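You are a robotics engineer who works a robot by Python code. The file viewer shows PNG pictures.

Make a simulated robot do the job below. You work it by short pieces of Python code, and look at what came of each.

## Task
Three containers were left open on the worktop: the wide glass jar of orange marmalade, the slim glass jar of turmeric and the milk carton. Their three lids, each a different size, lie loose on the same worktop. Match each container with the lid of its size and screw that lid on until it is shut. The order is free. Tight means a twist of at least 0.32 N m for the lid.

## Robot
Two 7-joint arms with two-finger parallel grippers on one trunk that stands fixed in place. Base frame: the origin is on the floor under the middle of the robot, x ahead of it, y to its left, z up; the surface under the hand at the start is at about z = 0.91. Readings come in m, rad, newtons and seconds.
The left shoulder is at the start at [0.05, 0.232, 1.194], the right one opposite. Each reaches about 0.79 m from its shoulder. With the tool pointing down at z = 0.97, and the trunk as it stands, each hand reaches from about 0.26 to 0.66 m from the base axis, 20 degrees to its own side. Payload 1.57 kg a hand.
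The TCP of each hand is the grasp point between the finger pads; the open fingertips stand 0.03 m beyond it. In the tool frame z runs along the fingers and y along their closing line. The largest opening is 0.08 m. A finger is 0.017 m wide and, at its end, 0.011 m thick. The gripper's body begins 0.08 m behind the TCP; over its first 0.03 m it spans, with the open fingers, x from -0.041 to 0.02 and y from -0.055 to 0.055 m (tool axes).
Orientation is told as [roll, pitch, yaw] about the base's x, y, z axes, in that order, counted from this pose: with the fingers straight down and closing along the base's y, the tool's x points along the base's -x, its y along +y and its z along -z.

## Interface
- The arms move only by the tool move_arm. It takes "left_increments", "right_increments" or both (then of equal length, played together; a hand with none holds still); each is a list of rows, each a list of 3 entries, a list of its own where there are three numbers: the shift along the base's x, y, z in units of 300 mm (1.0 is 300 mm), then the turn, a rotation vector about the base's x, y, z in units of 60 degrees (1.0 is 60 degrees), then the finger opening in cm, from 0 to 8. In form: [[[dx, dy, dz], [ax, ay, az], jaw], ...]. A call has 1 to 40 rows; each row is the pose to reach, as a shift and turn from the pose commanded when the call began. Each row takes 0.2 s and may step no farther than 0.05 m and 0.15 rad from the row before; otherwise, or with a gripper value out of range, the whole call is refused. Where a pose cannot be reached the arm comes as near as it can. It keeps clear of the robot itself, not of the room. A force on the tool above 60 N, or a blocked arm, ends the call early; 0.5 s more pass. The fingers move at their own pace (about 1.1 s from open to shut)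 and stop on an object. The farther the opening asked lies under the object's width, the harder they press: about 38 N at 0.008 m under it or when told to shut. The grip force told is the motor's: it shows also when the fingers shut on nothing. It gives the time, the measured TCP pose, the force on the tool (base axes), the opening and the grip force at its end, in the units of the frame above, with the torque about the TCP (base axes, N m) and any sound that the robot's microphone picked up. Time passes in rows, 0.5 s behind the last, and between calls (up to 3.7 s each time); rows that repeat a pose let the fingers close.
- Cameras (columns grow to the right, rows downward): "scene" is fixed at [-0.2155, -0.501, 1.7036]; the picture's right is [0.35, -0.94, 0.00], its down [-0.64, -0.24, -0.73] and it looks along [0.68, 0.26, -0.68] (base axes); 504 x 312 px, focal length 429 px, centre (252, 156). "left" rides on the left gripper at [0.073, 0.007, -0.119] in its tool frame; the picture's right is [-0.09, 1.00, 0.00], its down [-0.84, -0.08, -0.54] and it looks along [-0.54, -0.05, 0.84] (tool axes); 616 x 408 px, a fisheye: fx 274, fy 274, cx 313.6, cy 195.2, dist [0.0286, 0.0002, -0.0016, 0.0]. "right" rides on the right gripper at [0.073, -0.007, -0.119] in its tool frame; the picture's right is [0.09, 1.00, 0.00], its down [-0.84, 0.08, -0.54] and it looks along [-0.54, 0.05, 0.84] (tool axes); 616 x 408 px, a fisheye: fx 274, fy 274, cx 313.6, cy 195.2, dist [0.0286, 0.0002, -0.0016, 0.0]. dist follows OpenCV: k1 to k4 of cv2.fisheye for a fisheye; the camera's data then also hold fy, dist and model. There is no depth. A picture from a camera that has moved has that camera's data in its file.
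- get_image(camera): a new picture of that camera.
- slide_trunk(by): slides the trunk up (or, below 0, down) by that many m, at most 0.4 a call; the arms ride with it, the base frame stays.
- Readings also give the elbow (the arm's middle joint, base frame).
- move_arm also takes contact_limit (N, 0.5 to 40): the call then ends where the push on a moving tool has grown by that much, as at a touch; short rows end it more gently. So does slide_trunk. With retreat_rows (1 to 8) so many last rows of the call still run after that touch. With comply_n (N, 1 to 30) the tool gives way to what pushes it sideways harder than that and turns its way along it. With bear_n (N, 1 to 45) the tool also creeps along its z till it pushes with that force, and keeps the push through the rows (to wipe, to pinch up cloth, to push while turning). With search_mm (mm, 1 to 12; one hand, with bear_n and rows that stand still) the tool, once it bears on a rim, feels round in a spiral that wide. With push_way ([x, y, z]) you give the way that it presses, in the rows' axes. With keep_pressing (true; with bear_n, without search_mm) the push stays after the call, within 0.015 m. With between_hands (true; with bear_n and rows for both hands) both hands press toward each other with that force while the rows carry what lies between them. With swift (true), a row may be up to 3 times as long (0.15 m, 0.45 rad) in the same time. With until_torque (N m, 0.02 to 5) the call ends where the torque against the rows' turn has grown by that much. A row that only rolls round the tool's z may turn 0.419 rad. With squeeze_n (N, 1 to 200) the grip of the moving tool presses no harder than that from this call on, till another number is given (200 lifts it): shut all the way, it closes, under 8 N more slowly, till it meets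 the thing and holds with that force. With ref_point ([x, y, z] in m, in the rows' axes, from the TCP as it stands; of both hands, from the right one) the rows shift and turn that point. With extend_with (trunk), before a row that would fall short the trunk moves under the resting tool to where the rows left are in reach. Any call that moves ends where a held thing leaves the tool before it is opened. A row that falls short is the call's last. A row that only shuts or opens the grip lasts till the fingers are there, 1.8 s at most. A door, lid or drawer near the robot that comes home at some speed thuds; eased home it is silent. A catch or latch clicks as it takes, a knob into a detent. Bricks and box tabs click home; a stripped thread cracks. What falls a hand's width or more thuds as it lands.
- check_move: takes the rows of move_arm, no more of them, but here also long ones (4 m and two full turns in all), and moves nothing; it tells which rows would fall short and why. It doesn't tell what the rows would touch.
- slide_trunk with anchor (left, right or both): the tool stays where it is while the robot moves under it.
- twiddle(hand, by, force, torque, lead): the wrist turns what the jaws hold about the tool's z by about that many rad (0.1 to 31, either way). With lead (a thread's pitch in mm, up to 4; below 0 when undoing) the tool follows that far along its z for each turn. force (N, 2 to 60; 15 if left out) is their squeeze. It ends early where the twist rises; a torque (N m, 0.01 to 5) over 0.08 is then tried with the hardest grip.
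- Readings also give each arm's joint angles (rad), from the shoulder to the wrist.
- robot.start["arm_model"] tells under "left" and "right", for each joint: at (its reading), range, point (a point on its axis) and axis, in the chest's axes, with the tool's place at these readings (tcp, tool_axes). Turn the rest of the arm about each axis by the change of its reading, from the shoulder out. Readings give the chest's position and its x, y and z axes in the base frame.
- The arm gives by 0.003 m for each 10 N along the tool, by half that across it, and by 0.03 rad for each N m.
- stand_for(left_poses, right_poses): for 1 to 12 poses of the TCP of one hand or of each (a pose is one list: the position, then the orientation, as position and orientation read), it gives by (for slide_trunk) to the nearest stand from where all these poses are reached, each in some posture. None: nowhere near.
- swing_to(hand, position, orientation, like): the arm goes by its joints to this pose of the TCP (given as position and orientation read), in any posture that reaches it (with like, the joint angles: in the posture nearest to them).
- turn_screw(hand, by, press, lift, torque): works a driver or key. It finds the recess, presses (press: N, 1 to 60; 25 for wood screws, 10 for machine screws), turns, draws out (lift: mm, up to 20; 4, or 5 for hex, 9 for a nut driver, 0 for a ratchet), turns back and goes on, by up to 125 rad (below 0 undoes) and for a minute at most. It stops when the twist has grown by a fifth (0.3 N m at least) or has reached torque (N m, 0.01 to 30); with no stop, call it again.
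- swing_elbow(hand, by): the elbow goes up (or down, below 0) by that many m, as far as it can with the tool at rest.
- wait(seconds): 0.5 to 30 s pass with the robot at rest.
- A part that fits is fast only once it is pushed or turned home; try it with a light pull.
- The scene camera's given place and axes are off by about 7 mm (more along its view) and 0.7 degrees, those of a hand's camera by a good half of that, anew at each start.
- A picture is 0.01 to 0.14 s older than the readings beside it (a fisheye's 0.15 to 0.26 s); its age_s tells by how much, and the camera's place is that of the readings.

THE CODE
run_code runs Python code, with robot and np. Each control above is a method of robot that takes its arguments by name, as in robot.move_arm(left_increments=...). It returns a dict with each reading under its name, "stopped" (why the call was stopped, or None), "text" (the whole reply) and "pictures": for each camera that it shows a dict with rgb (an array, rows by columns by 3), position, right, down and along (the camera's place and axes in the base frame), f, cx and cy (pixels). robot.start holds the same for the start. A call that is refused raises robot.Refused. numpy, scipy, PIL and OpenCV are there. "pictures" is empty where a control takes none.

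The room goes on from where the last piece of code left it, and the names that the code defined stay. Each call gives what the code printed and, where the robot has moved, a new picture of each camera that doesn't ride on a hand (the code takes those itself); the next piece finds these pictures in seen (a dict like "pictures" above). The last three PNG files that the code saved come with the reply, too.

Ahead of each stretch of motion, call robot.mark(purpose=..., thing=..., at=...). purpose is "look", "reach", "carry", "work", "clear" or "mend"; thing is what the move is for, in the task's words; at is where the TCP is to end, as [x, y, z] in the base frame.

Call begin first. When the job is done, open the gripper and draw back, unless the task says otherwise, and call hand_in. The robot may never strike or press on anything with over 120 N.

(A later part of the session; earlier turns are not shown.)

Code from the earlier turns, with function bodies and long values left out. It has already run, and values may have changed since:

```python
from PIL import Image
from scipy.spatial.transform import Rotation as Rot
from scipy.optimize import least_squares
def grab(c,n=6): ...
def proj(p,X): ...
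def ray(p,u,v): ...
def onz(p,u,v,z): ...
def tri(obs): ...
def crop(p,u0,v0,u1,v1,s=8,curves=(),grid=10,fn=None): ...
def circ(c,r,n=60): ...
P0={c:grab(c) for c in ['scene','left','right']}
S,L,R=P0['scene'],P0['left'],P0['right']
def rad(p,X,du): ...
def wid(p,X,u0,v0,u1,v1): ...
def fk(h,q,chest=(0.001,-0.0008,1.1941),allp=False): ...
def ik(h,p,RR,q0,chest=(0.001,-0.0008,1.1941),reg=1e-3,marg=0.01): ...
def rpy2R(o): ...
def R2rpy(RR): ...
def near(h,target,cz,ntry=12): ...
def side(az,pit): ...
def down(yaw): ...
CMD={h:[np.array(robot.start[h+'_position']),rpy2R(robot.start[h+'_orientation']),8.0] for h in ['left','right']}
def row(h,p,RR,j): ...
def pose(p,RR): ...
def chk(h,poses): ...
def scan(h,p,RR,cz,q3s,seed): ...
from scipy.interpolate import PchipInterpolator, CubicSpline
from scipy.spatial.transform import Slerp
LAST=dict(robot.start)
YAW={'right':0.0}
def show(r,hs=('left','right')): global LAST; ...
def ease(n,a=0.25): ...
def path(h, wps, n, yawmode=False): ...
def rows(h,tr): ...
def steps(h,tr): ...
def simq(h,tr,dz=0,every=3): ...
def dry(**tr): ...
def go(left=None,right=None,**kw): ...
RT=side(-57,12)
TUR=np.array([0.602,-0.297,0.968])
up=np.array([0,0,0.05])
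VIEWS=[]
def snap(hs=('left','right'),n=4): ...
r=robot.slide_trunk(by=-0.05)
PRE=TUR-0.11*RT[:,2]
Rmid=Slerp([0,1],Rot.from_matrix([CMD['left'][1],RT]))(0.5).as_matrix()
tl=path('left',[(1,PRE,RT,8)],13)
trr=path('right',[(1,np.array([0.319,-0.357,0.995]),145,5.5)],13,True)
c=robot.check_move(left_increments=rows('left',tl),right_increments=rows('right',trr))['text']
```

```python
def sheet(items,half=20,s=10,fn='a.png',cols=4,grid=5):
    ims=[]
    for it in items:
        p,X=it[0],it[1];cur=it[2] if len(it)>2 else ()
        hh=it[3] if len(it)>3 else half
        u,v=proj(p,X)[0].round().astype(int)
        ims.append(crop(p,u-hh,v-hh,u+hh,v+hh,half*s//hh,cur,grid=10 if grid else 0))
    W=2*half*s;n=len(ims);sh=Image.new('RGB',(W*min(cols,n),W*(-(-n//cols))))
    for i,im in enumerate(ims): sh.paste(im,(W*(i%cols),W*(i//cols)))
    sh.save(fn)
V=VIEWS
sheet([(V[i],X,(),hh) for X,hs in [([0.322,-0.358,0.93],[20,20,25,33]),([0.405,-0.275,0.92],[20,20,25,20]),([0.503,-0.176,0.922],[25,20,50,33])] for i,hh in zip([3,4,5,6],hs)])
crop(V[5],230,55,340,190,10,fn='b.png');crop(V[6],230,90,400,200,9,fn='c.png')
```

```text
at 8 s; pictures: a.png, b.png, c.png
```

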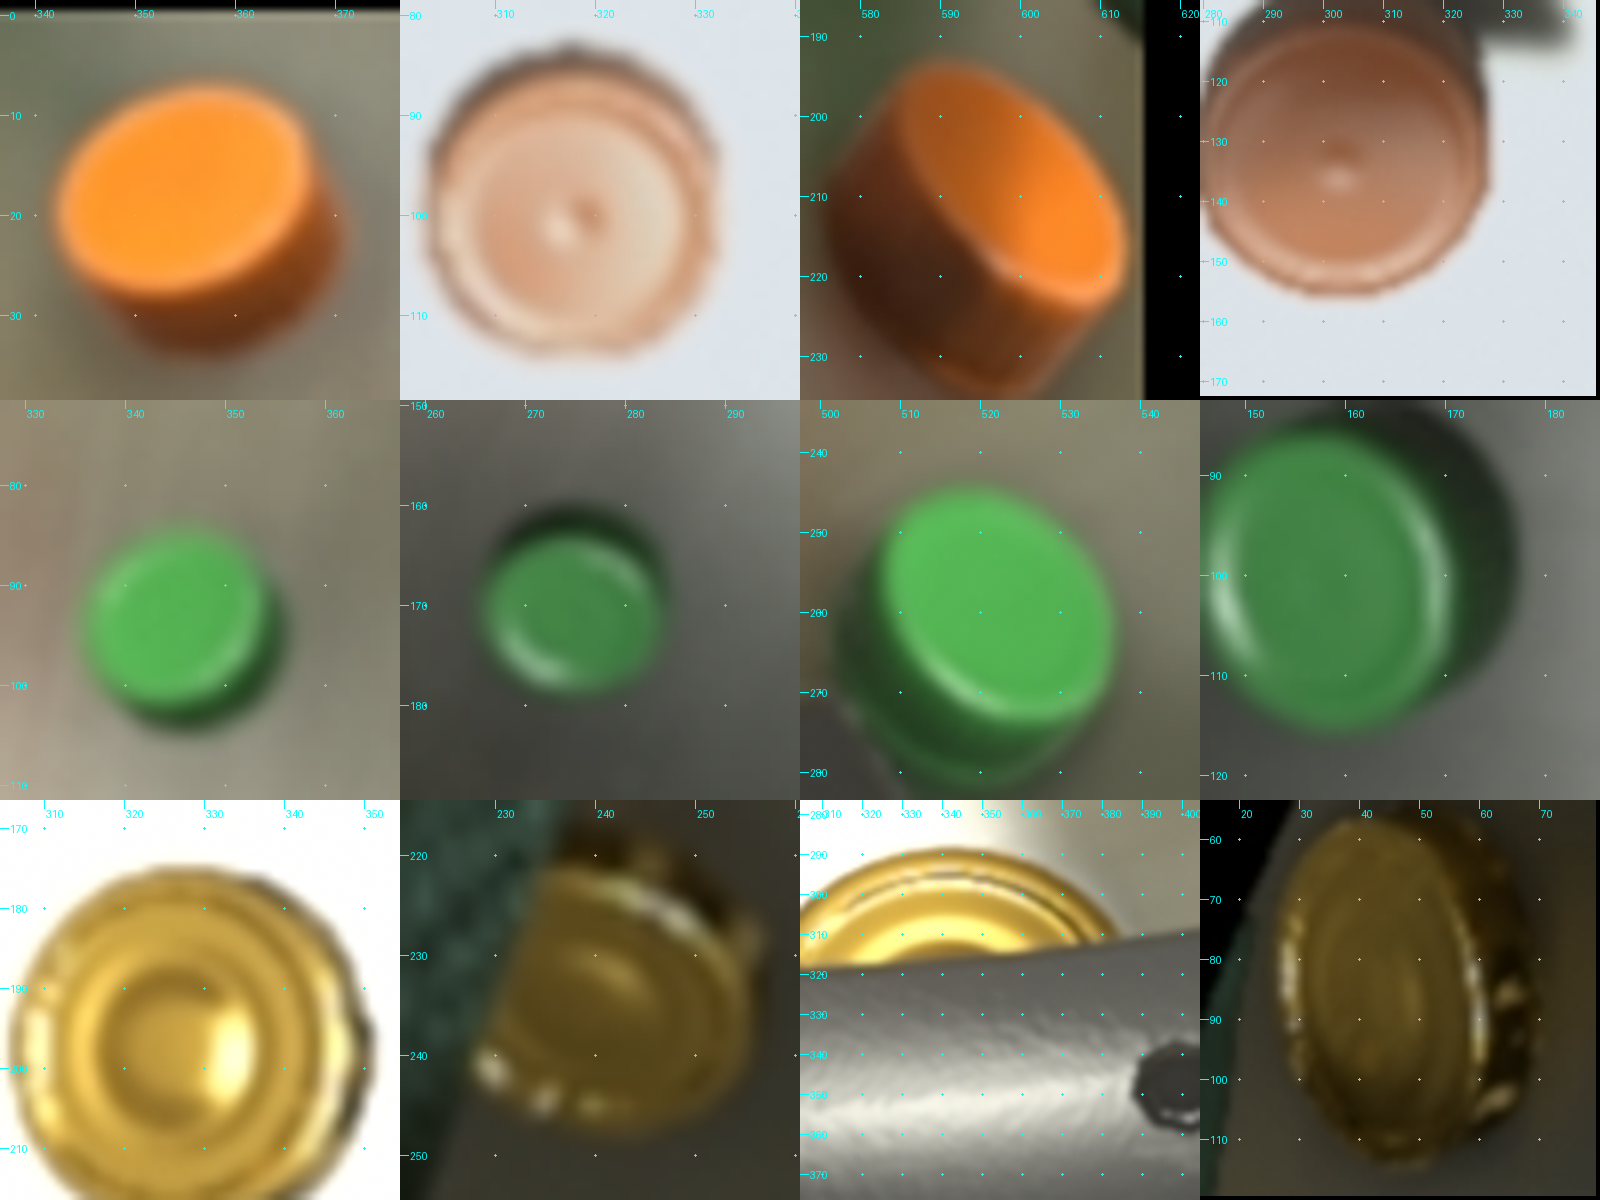

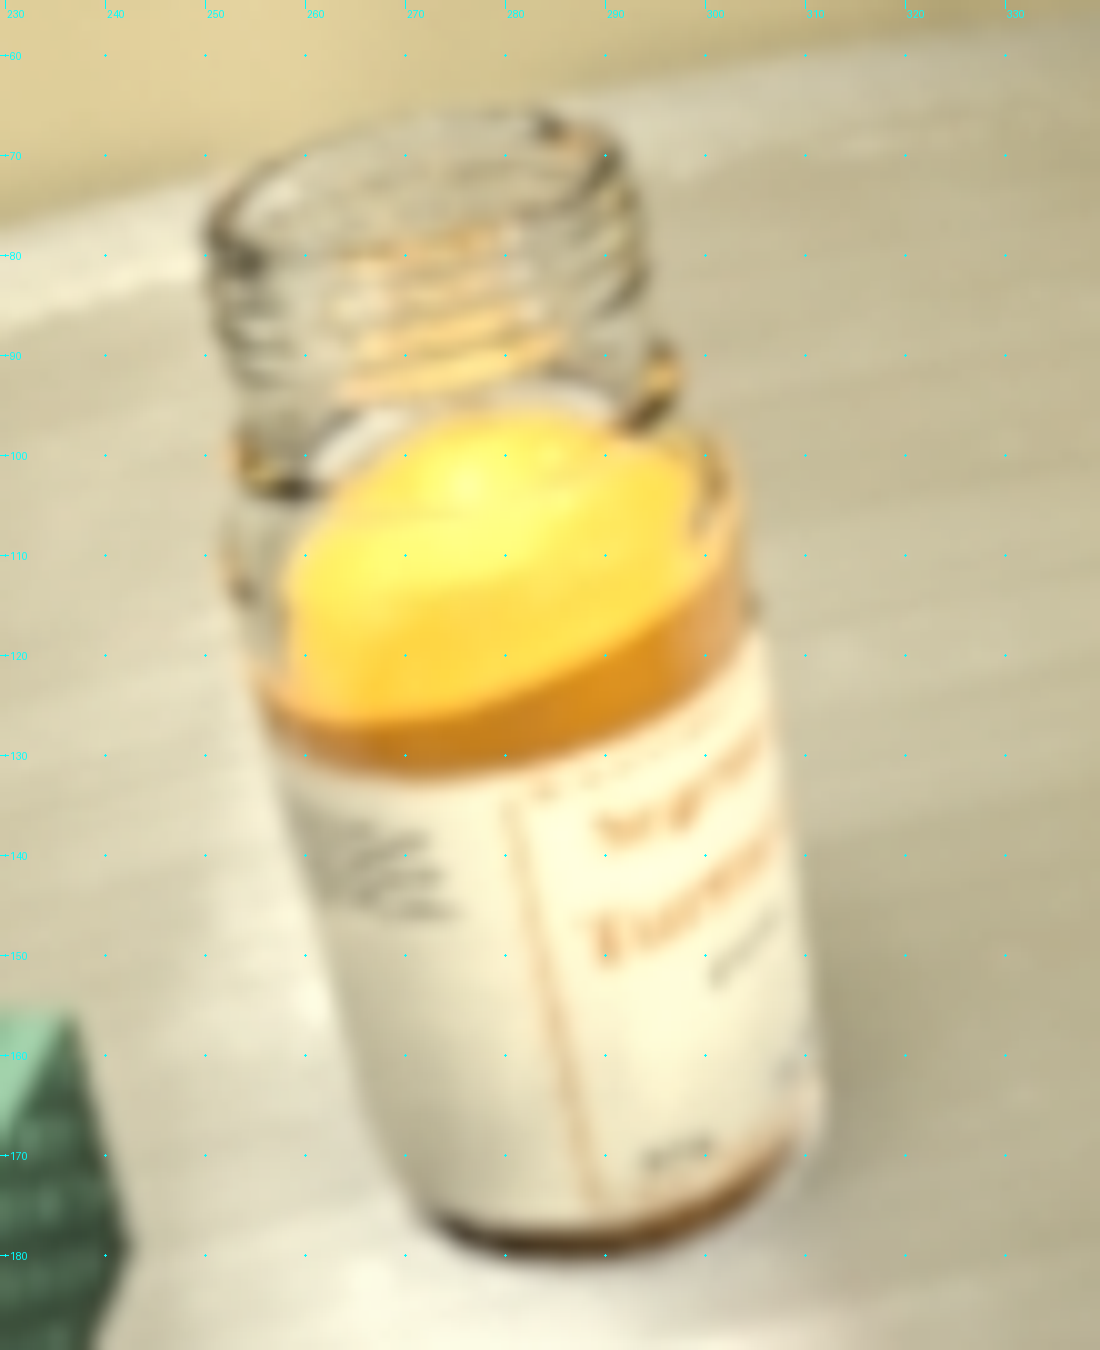

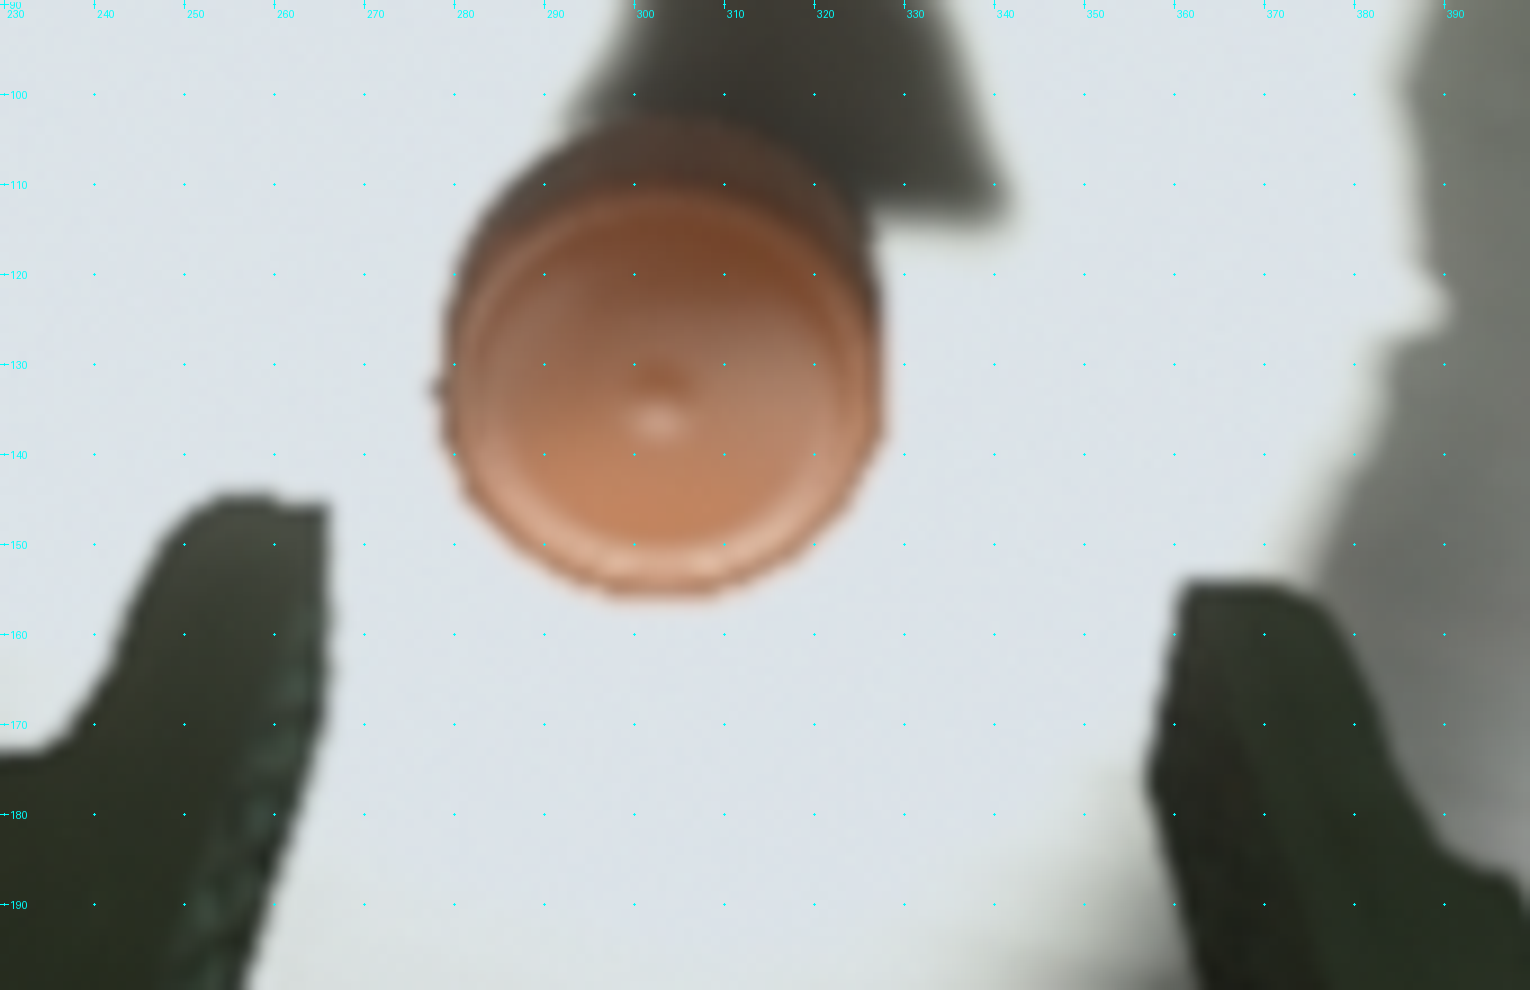

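```python
OBS={'orange':{0:(274.9,241.5),1:(145,92.5),2:(368.2,68.7),3:(354.8,17.3),4:(317.6,100.3),5:(599,208.5),6:(303,133.6)},
'green':{0:(251.9,205.3),1:(193.3,123.2),2:(403.2,118.7),3:(344.9,93.2),4:(274.8,170.8),5:(522.2,259),6:(158.3,101)},
'gold':{0:(229.2,167),1:(250,161.8),2:(435,169),3:(326.7,197.7),4:(241.3,235),6:(43.7,85)},
'spout':{0:(356.9,204.3),2:(263.2,48.5)},
'marm':{0:(287.7,169.7),1:(152.8,172.3)},
'turm':{0:(288.2,124.3),2:(379,234),5:(270.8,73.3)}}
FING=[('right',0.0561,-1,1,266,145),('right',0.0561,-1,-1,265.8,168),('right',0.0561,1,1,360.5,153.7),('right',0.0561,1,-1,356.7,176),
('right',0.08,-1,1,247,144.3),('right',0.08,-1,-1,247.3,167),('right',0.08,1,1,379.5,155.5),('right',0.08,1,-1,375,177.5),
('left',0.08,-1,1,237,156),('left',0.08,-1,-1,242.5,179.5)]
sheet([(V[3],[0.456,-0.34,1.018],(),33),(V[4],[0.456,-0.34,1.018],(),33),(V[5],[0.456,-0.34,1.018],(),50),(V[2],[0.456,-0.34,1.018],(),25),(V[3],[0.607,-0.294,1.018],(),20),(V[4],[0.607,-0.294,1.018],(),20),(V[2],[0.607,-0.294,1.018],(),20),(V[5],V[5]['tcp']+V[5]['R']@[0,0.04,0.03],(),25)])
crop(V[5],420,55,560,225,8,fn='b.png')
```

```text
at 8 s; pictures: a.png, b.png
```

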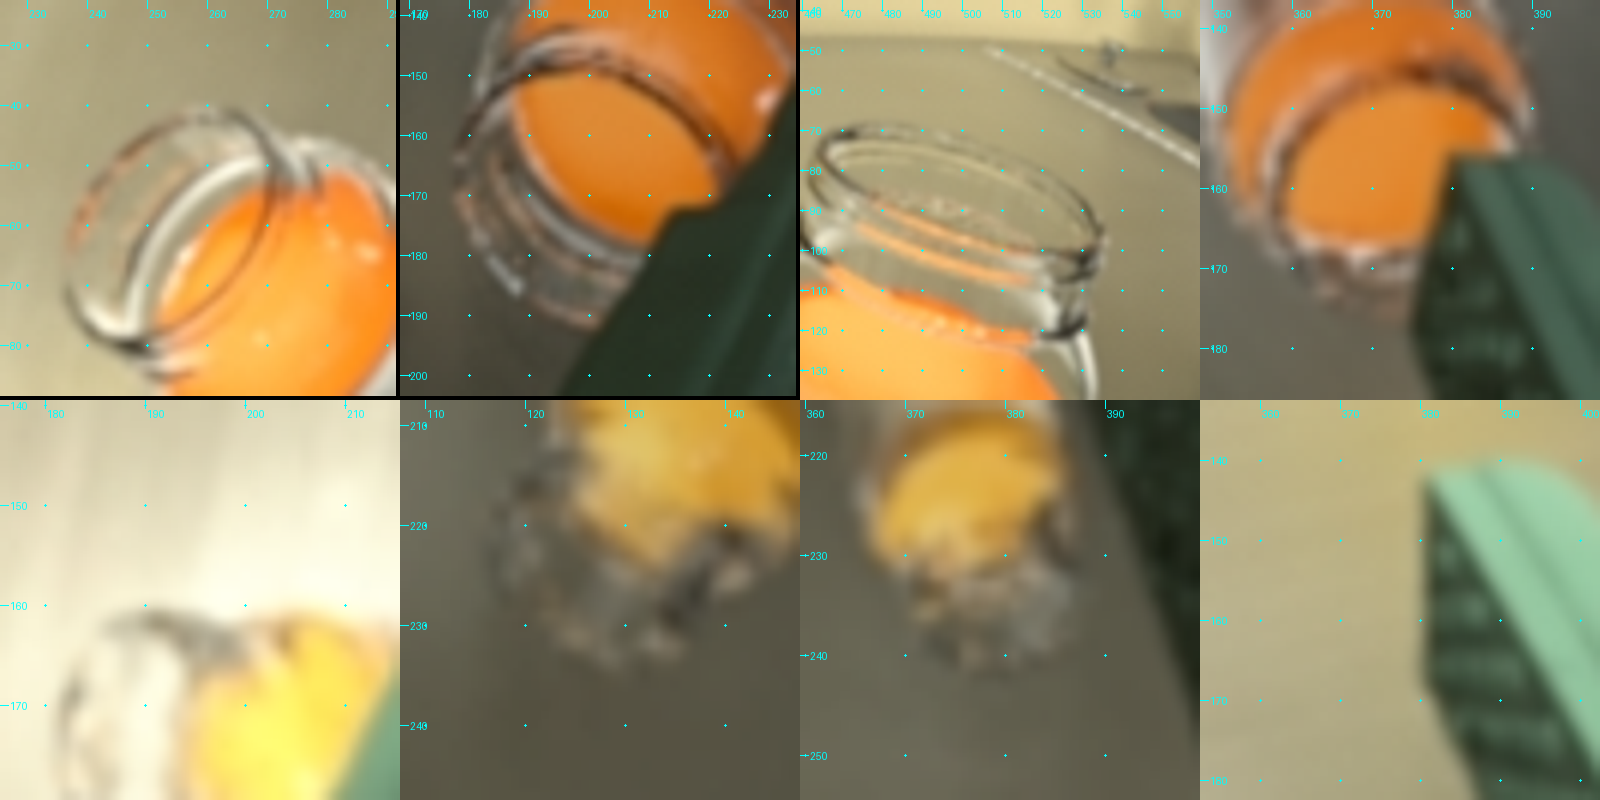

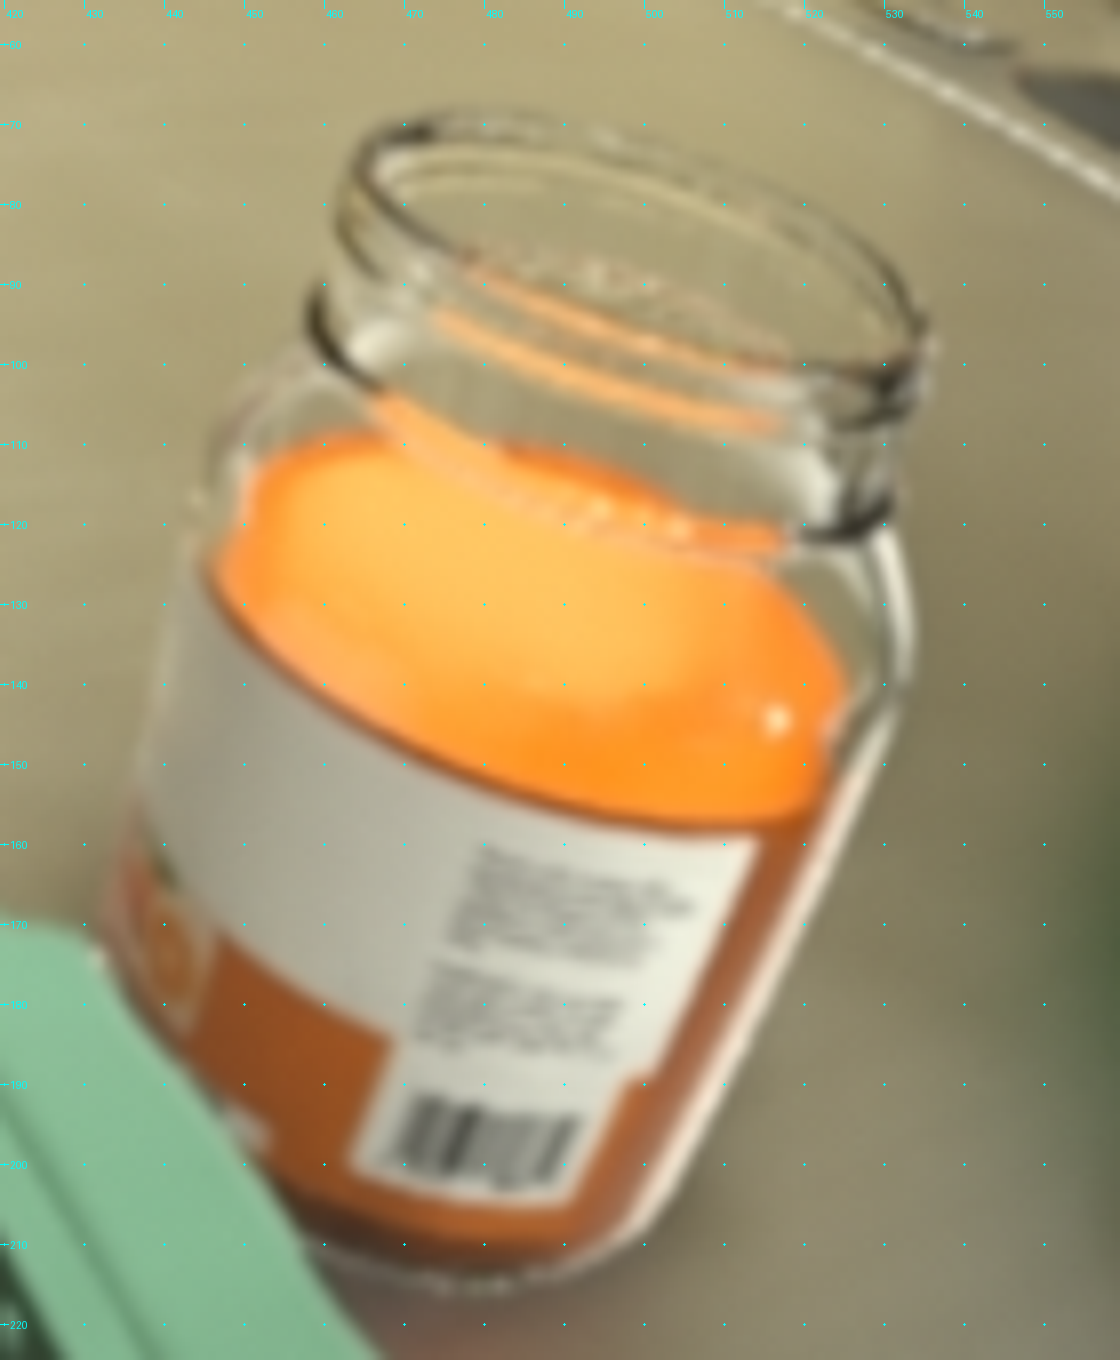

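```python
OBS['marm'].update({2:(373.6,161),3:(254,60.8),4:(201.5,169.5),5:(499.5,85.8)})
OBS['turm'].update({3:(188.6,172.8),4:(127,224)})
FING+=[('left',0.08,1,1,380.5,142),('left',0.08,1,-1,380.3,167)]
RAD={'orange':0.018,'green':0.012,'gold':0.028,'spout':0.0085,'marm':0.026,'turm':0.016}
def camcor(p,c,dv=np.zeros(6)):
    M=np.stack([p['right'],p['down'],p['along']],1);q=dict(p)
    M2=Rot.from_rotvec(dv[3:]).as_matrix()@M@Rot.from_rotvec(c[3:]).as_matrix()
    q['position']=p['position']+M@c[:3]+dv[:3];q['right'],q['down'],q['along']=M2.T;return q
def cen(p,X,r):
    if not r: return proj(p,X)[0]
    q=proj(p,circ(X,r,24));return (q.max(0)+q.min(0))/2
def BA(verbose=True):
    global CAL,PT,DV
    names=list(OBS);used=sorted({i for k in names for i in OBS[k] if V[i]['hand']!='scene'})
    X0=np.array([tri([(V[i],*uv) for i,uv in OBS[k].items()])[0] for k in names])
    def unpack(x):
        C=dict(zip(['scene','left','right'],x[:18].reshape(3,6)));X=x[20:20+3*len(names)].reshape(-1,3);D=dict(zip(used,x[20+3*len(names):].reshape(-1,6)));return C,x[18:20],X,D
    def f(x,pr=False):
        C,fg,X,D=unpack(x);r=[]
        for k,Xk in zip(names,X):
            e=[(cen(camcor(V[i],C[V[i]['hand']],D.get(i,np.zeros(6))),Xk,RAD.get(k,0))-uv) for i,uv in OBS[k].items()]
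            if pr: print(k,Xk,np.array(e).round(1).tolist())
            r+=list(np.ravel(e)/0.45)
        for h,w,sy,sx,u,v in FING:
            p=V[1 if h=='left' else 2];e=proj(camcor(p,C[h]),p['tcp']+p['R']@[sx*(0.0085+fg[0]),sy*w/2,0.03+fg[1]])[0]-[u,v];r+=list(e/1.0)
            if pr: print(h,w,e.round(1),end=';')
        for h in C: s=2 if h=='scene' else 1;r+=list(C[h]/np.array([.003,.003,.004,.006,.006,.006])/s)
        for d in D.values(): r+=list(d/np.array([.0007]*3+[.0015]*3))
        r+=list(fg/0.001)
        return np.array(r)
    s=least_squares(f,np.r_[np.zeros(20),X0.ravel(),np.zeros(6*len(used))],x_scale=0.001,loss='soft_l1',f_scale=2)
    CAL,fg,X,DV=unpack(s.x);PT=dict(zip(names,X))
    if verbose: f(s.x,True);print('\n',CAL,fg,s.cost)
def cv(i):
    i=i%len(V);return camcor(V[i],CAL[V[i]['hand']],DV.get(i,np.zeros(6)))
BA()
def cyl(k,r,z0=0.91): return [circ(PT[k],r,40),circ([*PT[k][:2],z0],r,40)]
sheet([(cv(i),PT[k]-[0,0,0.006],cyl(k,r),hh) for k,r,hs in [('orange',0.0187,[20,20,25,33]),('green',0.0128,[20,20,25,20]),('gold',0.029,[20,25,50,33])] for i,hh in zip([0,3,5,6],hs)])
crop(cv(5),230,55,340,190,8,[circ(PT['turm'],0.016),circ([*PT['turm'][:2],0.91],0.0215),circ([*PT['turm'][:2],0.97],0.0215)],fn='b.png')
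crop(cv(5),420,55,560,225,7,[circ(PT['marm'],0.026),circ([*PT['marm'][:2],0.91],0.0365),circ([*PT['marm'][:2],0.97],0.0365)],fn='c.png')
```

```text
orange [ 0.3264 -0.3526  0.9299] [[0.3, -0.3], [-0.0, -0.1], [0.1, 0.1], [-0.3, -0.1], [0.4, 0.1], [-0.1, 0.2], [0.0, -0.1]]
green [ 0.4103 -0.268   0.9217] [[-0.0, -0.1], [-0.1, 0.1], [-0.1, -0.1], [-0.4, -0.1], [0.6, 0.1], [0.3, 0.4], [-0.2, -0.7]]
gold [ 0.5086 -0.1684  0.9233] [[-0.4, 0.0], [-0.2, 0.2], [0.0, -0.0], [-0.0, 0.1], [-1.0, -0.4], [0.1, 0.4]]
spout [ 0.2948 -0.4981  1.1455] [[-0.2, 0.0], [-0.1, 0.0]]
marm [ 0.4643 -0.3345  1.0119] [[0.1, 0.2], [0.3, -0.1], [0.3, -0.4], [0.0, -0.0], [-0.1, -0.1], [-0.1, -0.2]]
turm [ 0.627  -0.2872  1.0067] [[0.2, 0.1], [-0.1, 0.6], [0.1, 0.1], [0.7, -0.2], [-0.3, 0.5]]
right 0.0561 [0.9 0.6];right 0.0561 [0.8 0.6];right 0.0561 [-0.4 -0.2];right 0.0561 [-0.9 -0.3];right 0.08 [0.3 0.1];right 0.08 [0.5 0.2];right 0.08 [-0.5 -0. ];right 0.08 [-1.  -0.1];left 0.08 [ 0.3 -0.7];left 0.08 [ 0.6 -0.4];left 0.08 [-0.1  0.4];left 0.08 [-0.5  0.3];
 {'scene': array([-0.001 , -0.0009,  0.0131, -0.0008,  0.0032,  0.0028]), 'left': array([ 0.001 ,  0.0022,  0.0102, -0.0022,  0.0105,  0.006 ]), 'right': array([-0.    ,  0.0034, -0.0037, -0.0069,  0.0015,  0.0012])} [-0.0007 -0.0029] 30.88944561568395
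at 8 s; pictures: a.png, b.png, c.png
```

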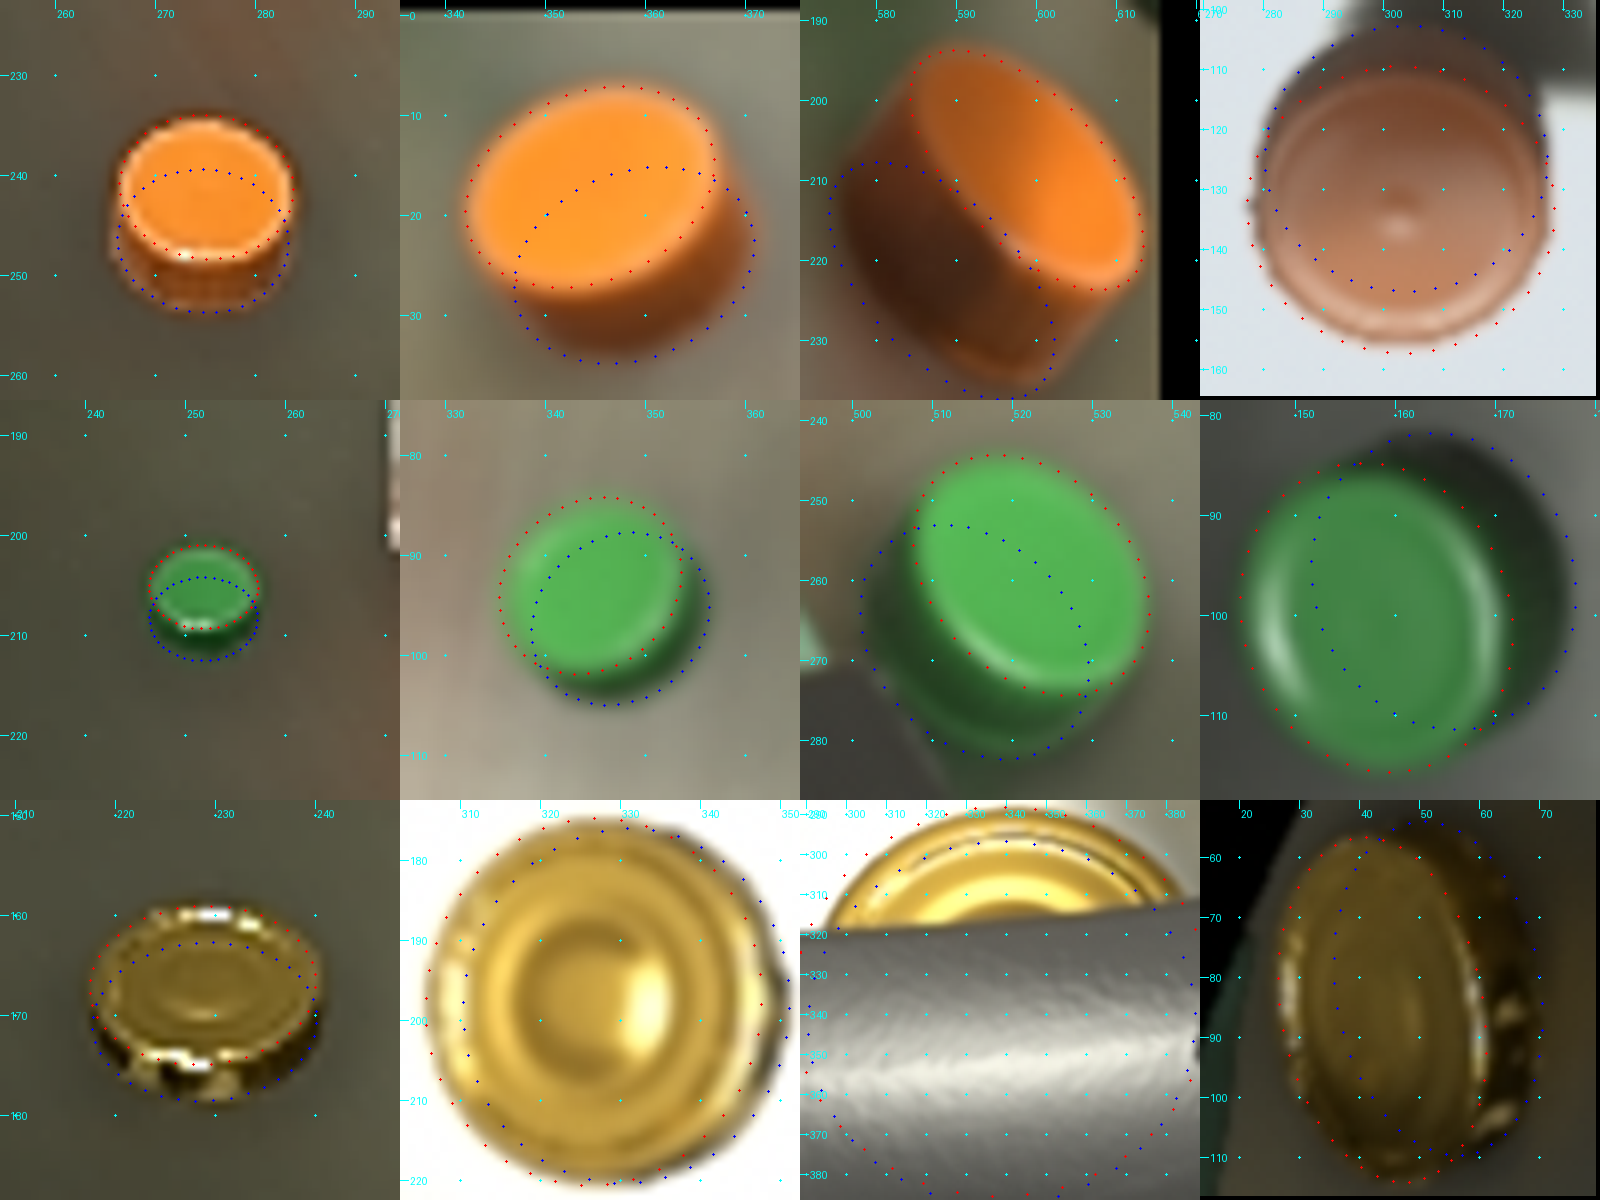

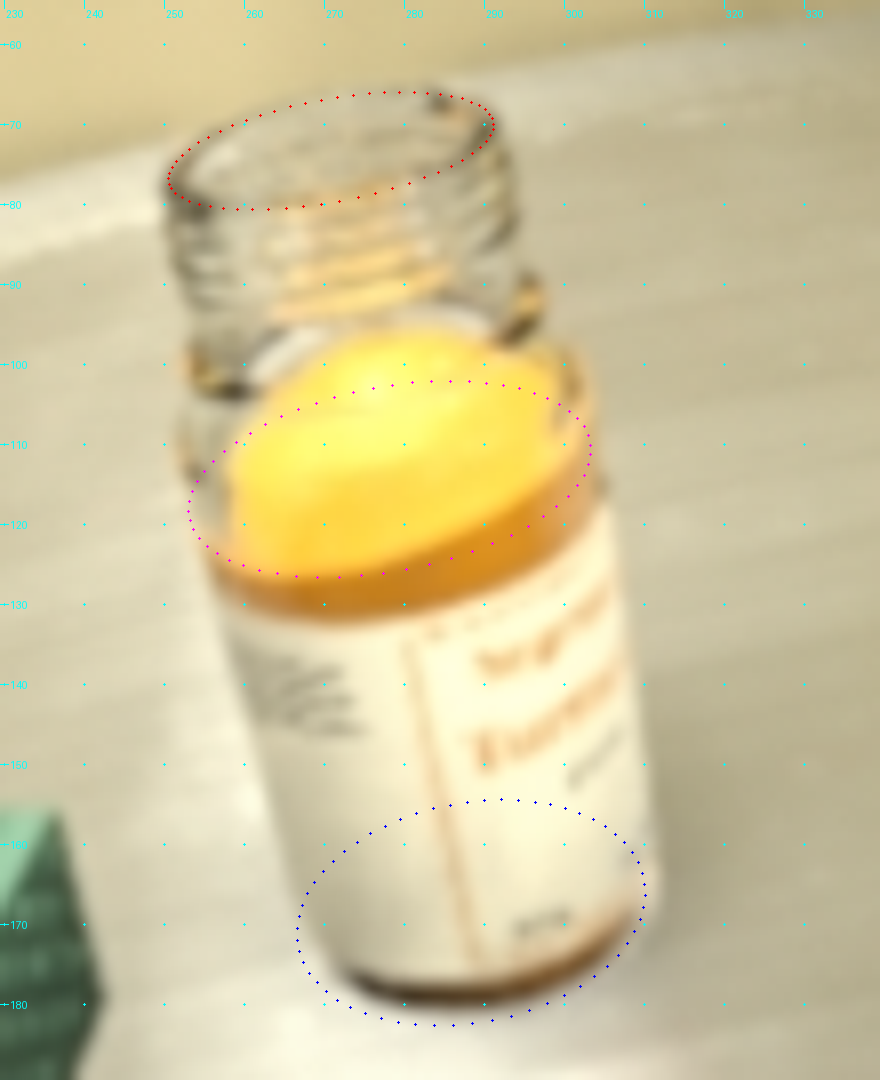

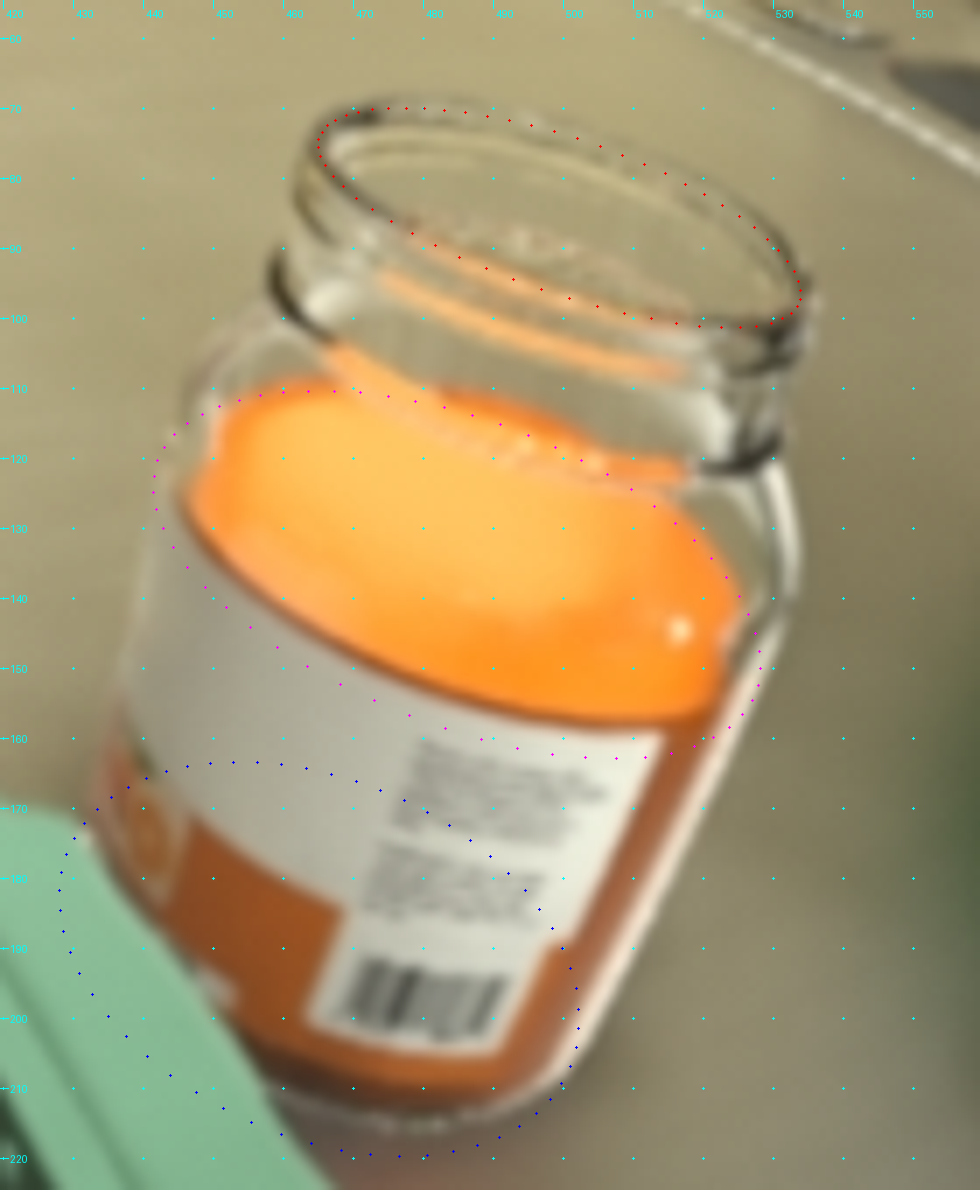

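```python
def BA(verbose=True):
    global CAL,PT,DV,FG
    names=list(OBS);used=sorted({i for k in names for i in OBS[k] if V[i]['hand']!='scene'})
    X0=np.array([tri([(V[i],*uv) for i,uv in OBS[k].items()])[0] for k in names])
    def unpack(x):
        C=dict(zip(['scene','left','right'],x[:18].reshape(3,6)));X=x[21:21+3*len(names)].reshape(-1,3);D=dict(zip(used,x[21+3*len(names):].reshape(-1,6)));return C,x[18:21],X,D
    def f(x,pr=False):
        C,fg,X,D=unpack(x);r=[]
        cams={i:camcor(V[i],C[V[i]['hand']],D.get(i,np.zeros(6))) for k in names for i in OBS[k]}
        for k,Xk in zip(names,X):
            e=[(cen(cams[i],Xk,RAD.get(k,0))-uv) for i,uv in OBS[k].items()]
            if pr: print(k,Xk,np.array(e).round(1).tolist())
            r+=list(np.ravel(e)/0.45)
        for h,w,sy,sx,u,v in FING:
            p=V[1 if h=='left' else 2];e=proj(camcor(p,C[h]),p['tcp']+p['R']@[sx*(0.0085+fg[0]),sy*(w/2+fg[2]),0.03+fg[1]])[0]-[u,v];r+=list(e/0.8)
        for h in C: s=2 if h=='scene' else 1;r+=list(C[h]/np.array([.004,.004,.007,.007,.007,.007])/s)
        for d in D.values(): r+=list(d/np.array([.0007]*3+[.0015]*3))
        r+=list(fg/[0.001,0.003,0.001])
        return np.array(r)
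    s=least_squares(f,np.r_[np.zeros(21),X0.ravel(),np.zeros(6*len(used))],x_scale=0.001,loss='soft_l1',f_scale=2)
    CAL,FG,X,DV=unpack(s.x);PT=dict(zip(names,X))
    if verbose: f(s.x,True);print(CAL,FG,s.cost)
BA();print(DV)
for az in [-48,-52,-56]:
    for pit in [10,14]:
        for sh in [0.012,0.018]:
            RR=side(az,pit);p=np.array([*PT['turm'][:2],0.958])-sh*RR[:,2]
            print(az,pit,sh,chk('left',[(p-0.06*RR[:,2],RR),(p,RR)])[:200])
```

```text
orange [ 0.3261 -0.3528  0.9312] [[0.3, -0.2], [-0.0, -0.1], [0.1, 0.1], [-0.3, -0.1], [0.4, 0.1], [-0.2, 0.2], [0.0, 0.0]]
green [ 0.41   -0.2678  0.9231] [[-0.1, -0.1], [-0.0, 0.1], [-0.0, -0.1], [-0.4, -0.1], [0.5, 0.1], [0.2, 0.3], [-0.1, -0.5]]
gold [ 0.5083 -0.168   0.925 ] [[-0.5, -0.0], [-0.1, 0.2], [0.0, -0.0], [-0.1, 0.1], [-1.0, -0.6], [0.1, 0.5]]
spout [ 0.294  -0.4986  1.1474] [[-0.2, 0.0], [-0.1, 0.0]]
marm [ 0.4641 -0.3345  1.0134] [[0.2, 0.2], [0.4, -0.1], [0.2, -0.4], [0.0, -0.1], [-0.0, -0.0], [-0.2, -0.2]]
turm [ 0.6272 -0.2868  1.0083] [[0.2, 0.1], [-0.2, 0.5], [0.0, 0.0], [0.7, -0.1], [-0.2, 0.4]]
{'scene': array([ 0.0003, -0.0006,  0.0118,  0.0005,  0.0017,  0.0025]), 'left': array([ 0.0012,  0.0021,  0.0081, -0.0029,  0.01  ,  0.0051]), 'right': array([-0.0002,  0.0031, -0.0063, -0.0097,  0.0027, -0.0002])} [-0.0006 -0.0024  0.001 ] 20.41406324689072
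{1: array([ 0.0003,  0.0001, -0.0001,  0.0003, -0.0006,  0.0003]), 2: array([-0.0001, -0.    ,  0.0002,  0.0003, -0.0002, -0.    ]), 3: array([ 0.0001, -0.0009, -0.0001, -0.0011,  0.0004,  0.0002]), 4: array([-0.0003,  0.0003,  0.0003,  0.0004,  0.    , -0.0005]), 5: array([-0.0001,  0.0006, -0.0002,  0.0007,  0.    , -0.0002]), 6: array([ 0.0001, -0.0002, -0.0002, -0.0002, -0.0001,  0.0006])}
-48 10 0.012 left hand would fall short: row 2 (row 2: joint 2 at its end (1 is at the shoulder); short by 0.009 m and 0.0 rad; the last pose is in reach with the trunk moved by -0.05 m; with extend_with the robot
-48 10 0.018 left hand would fall short: row 2 (row 2: joint 2 at its end (1 is at the shoulder); short by 0.004 m and 0.0 rad; the last pose is in reach with the trunk moved by -0.05 m; with extend_with the robot
-48 14 0.012 left hand would fall short: row 2 (row 2: joint 2, 5 at its end (1 is at the shoulder); short by 0.012 m and 0.0 rad; the last pose is in reach with the trunk moved by -0.05 m; with extend_with the ro
-48 14 0.018 left hand would fall short: row 2 (row 2: joint 2, 5 at its end (1 is at the shoulder); short by 0.008 m and 0.0 rad; the last pose is in reach with the trunk moved by -0.05 m; with extend_with the ro
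-52 10 0.012 left hand would fall short: row 2 (row 2: joint 2 at its end (1 is at the shoulder); short by 0.009 m and 0.0 rad; the last pose is in reach with the trunk moved by -0.05 m; with extend_with the robot
-52 10 0.018 every row is in reach
-52 14 0.012 left hand would fall short: row 2 (row 2: joint 2 at its end (1 is at the shoulder); short by 0.01 m and 0.0 rad; the last pose is in reach with the trunk moved by -0.05 m; with extend_with the robot 
-52 14 0.018 every row is in reach
-56 10 0.012 left hand would fall short: row 2 (row 2: joint 2 at its end (1 is at the shoulder); short by 0.016 m and 0.0 rad; the last pose is in reach with the trunk moved by -0.05 m; with extend_with the robot
-56 10 0.018 left hand would fall short: row 2 (row 2: joint 2 at its end (1 is at the shoulder); short by 0.007 m and 0.0 rad; the last pose is in reach with the trunk moved by -0.05 m; with extend_with the robot
-56 14 0.012 left hand would fall short: row 2 (row 2: joint 2 at its end (1 is at the shoulder); short by 0.011 m and 0.0 rad; the last pose is in reach with the trunk moved by -0.1 m; with extend_with the robot 
-56 14 0.018 left hand would fall short: row 2 (row 2: joint 2 at its end (1 is at the shoulder); short by 0.004 m and 0.0 rad; the last pose is in reach with the trunk moved by -0.05 m; with extend_with the robot
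at 8 s; pictures: scene
```

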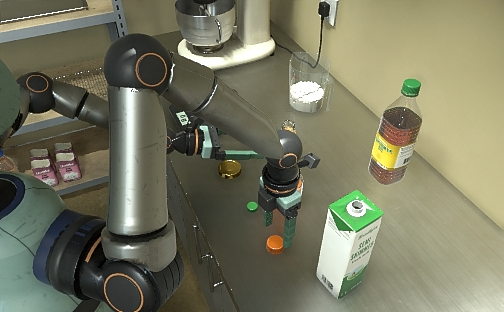

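```python
RT=side(-52.5,11);GT=np.array([0.6271,-0.287,0.958])-0.018*RT[:,2]
tl=path('left',[(0.45,GT-0.06*RT[:,2]+[0,0,0.003],RT,7.5),(1,GT,RT,6.5)],10)
trr=path('right',[(0.5,np.array([0.3262,-0.3527,0.972]),145,5.5),(1,np.array([0.3262,-0.3527,0.946]),145,5.5)],10,True)
print(steps('left',tl),steps('right',trr),GT)
c=robot.check_move(left_increments=rows('left',tl),right_increments=rows('right',trr))['text'];print(c)
if c.startswith('every'):
    robot.mark(purpose='reach',thing='orange lid and slim glass jar of turmeric',at=[0.3262,-0.3527,0.946])
    go(left=tl,right=trr);snap()
    crop(cv(-1),230,90,400,220,8,[circ(PT['orange'],0.0185),circ([*CMD['right'][0][:2],PT['orange'][2]],0.0185)],fn='right.png')
```

```text
(np.float64(0.014000132948665547), 0.02170796661862755) (np.float64(0.006398572195022045), 0.0) [ 0.6163 -0.273   0.9614]
every row is in reach
t 10.1 stopped None chest [0.0012, 0.0004, 1.1442]
left p [0.6134, -0.2712, 0.9604] o [ -1.2  78.7 126.3] F [0.6, 0.5, 0.2] T [-0.01, -0.03, 0.05] w 0.066 gf 0.0 
    q [1.227, -0.407, -1.466, 0.468, 2.079, -0.033, 2.267] el [0.2966, 0.0983, 1.0566]
right p [0.3254, -0.3529, 0.9463] o [  0.1  -0.1 144.9] F [-0.3, -0.8, -0.4] T [-0.02, 0.05, 0.0] w 0.0561 gf 0.1 
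    q [2.538, -0.154, 2.56, 2.187, 0.77, 0.642, -0.476] el [0.2276, -0.1987, 1.3729]
   left joints allow a turn about the tool's z of : [5.585, -1.396]
   right joints allow a turn about the tool's z of : [1.047, -2.443]
view 7 left
view 8 right
at 10 s; pictures: scene, left.png, right.png
```

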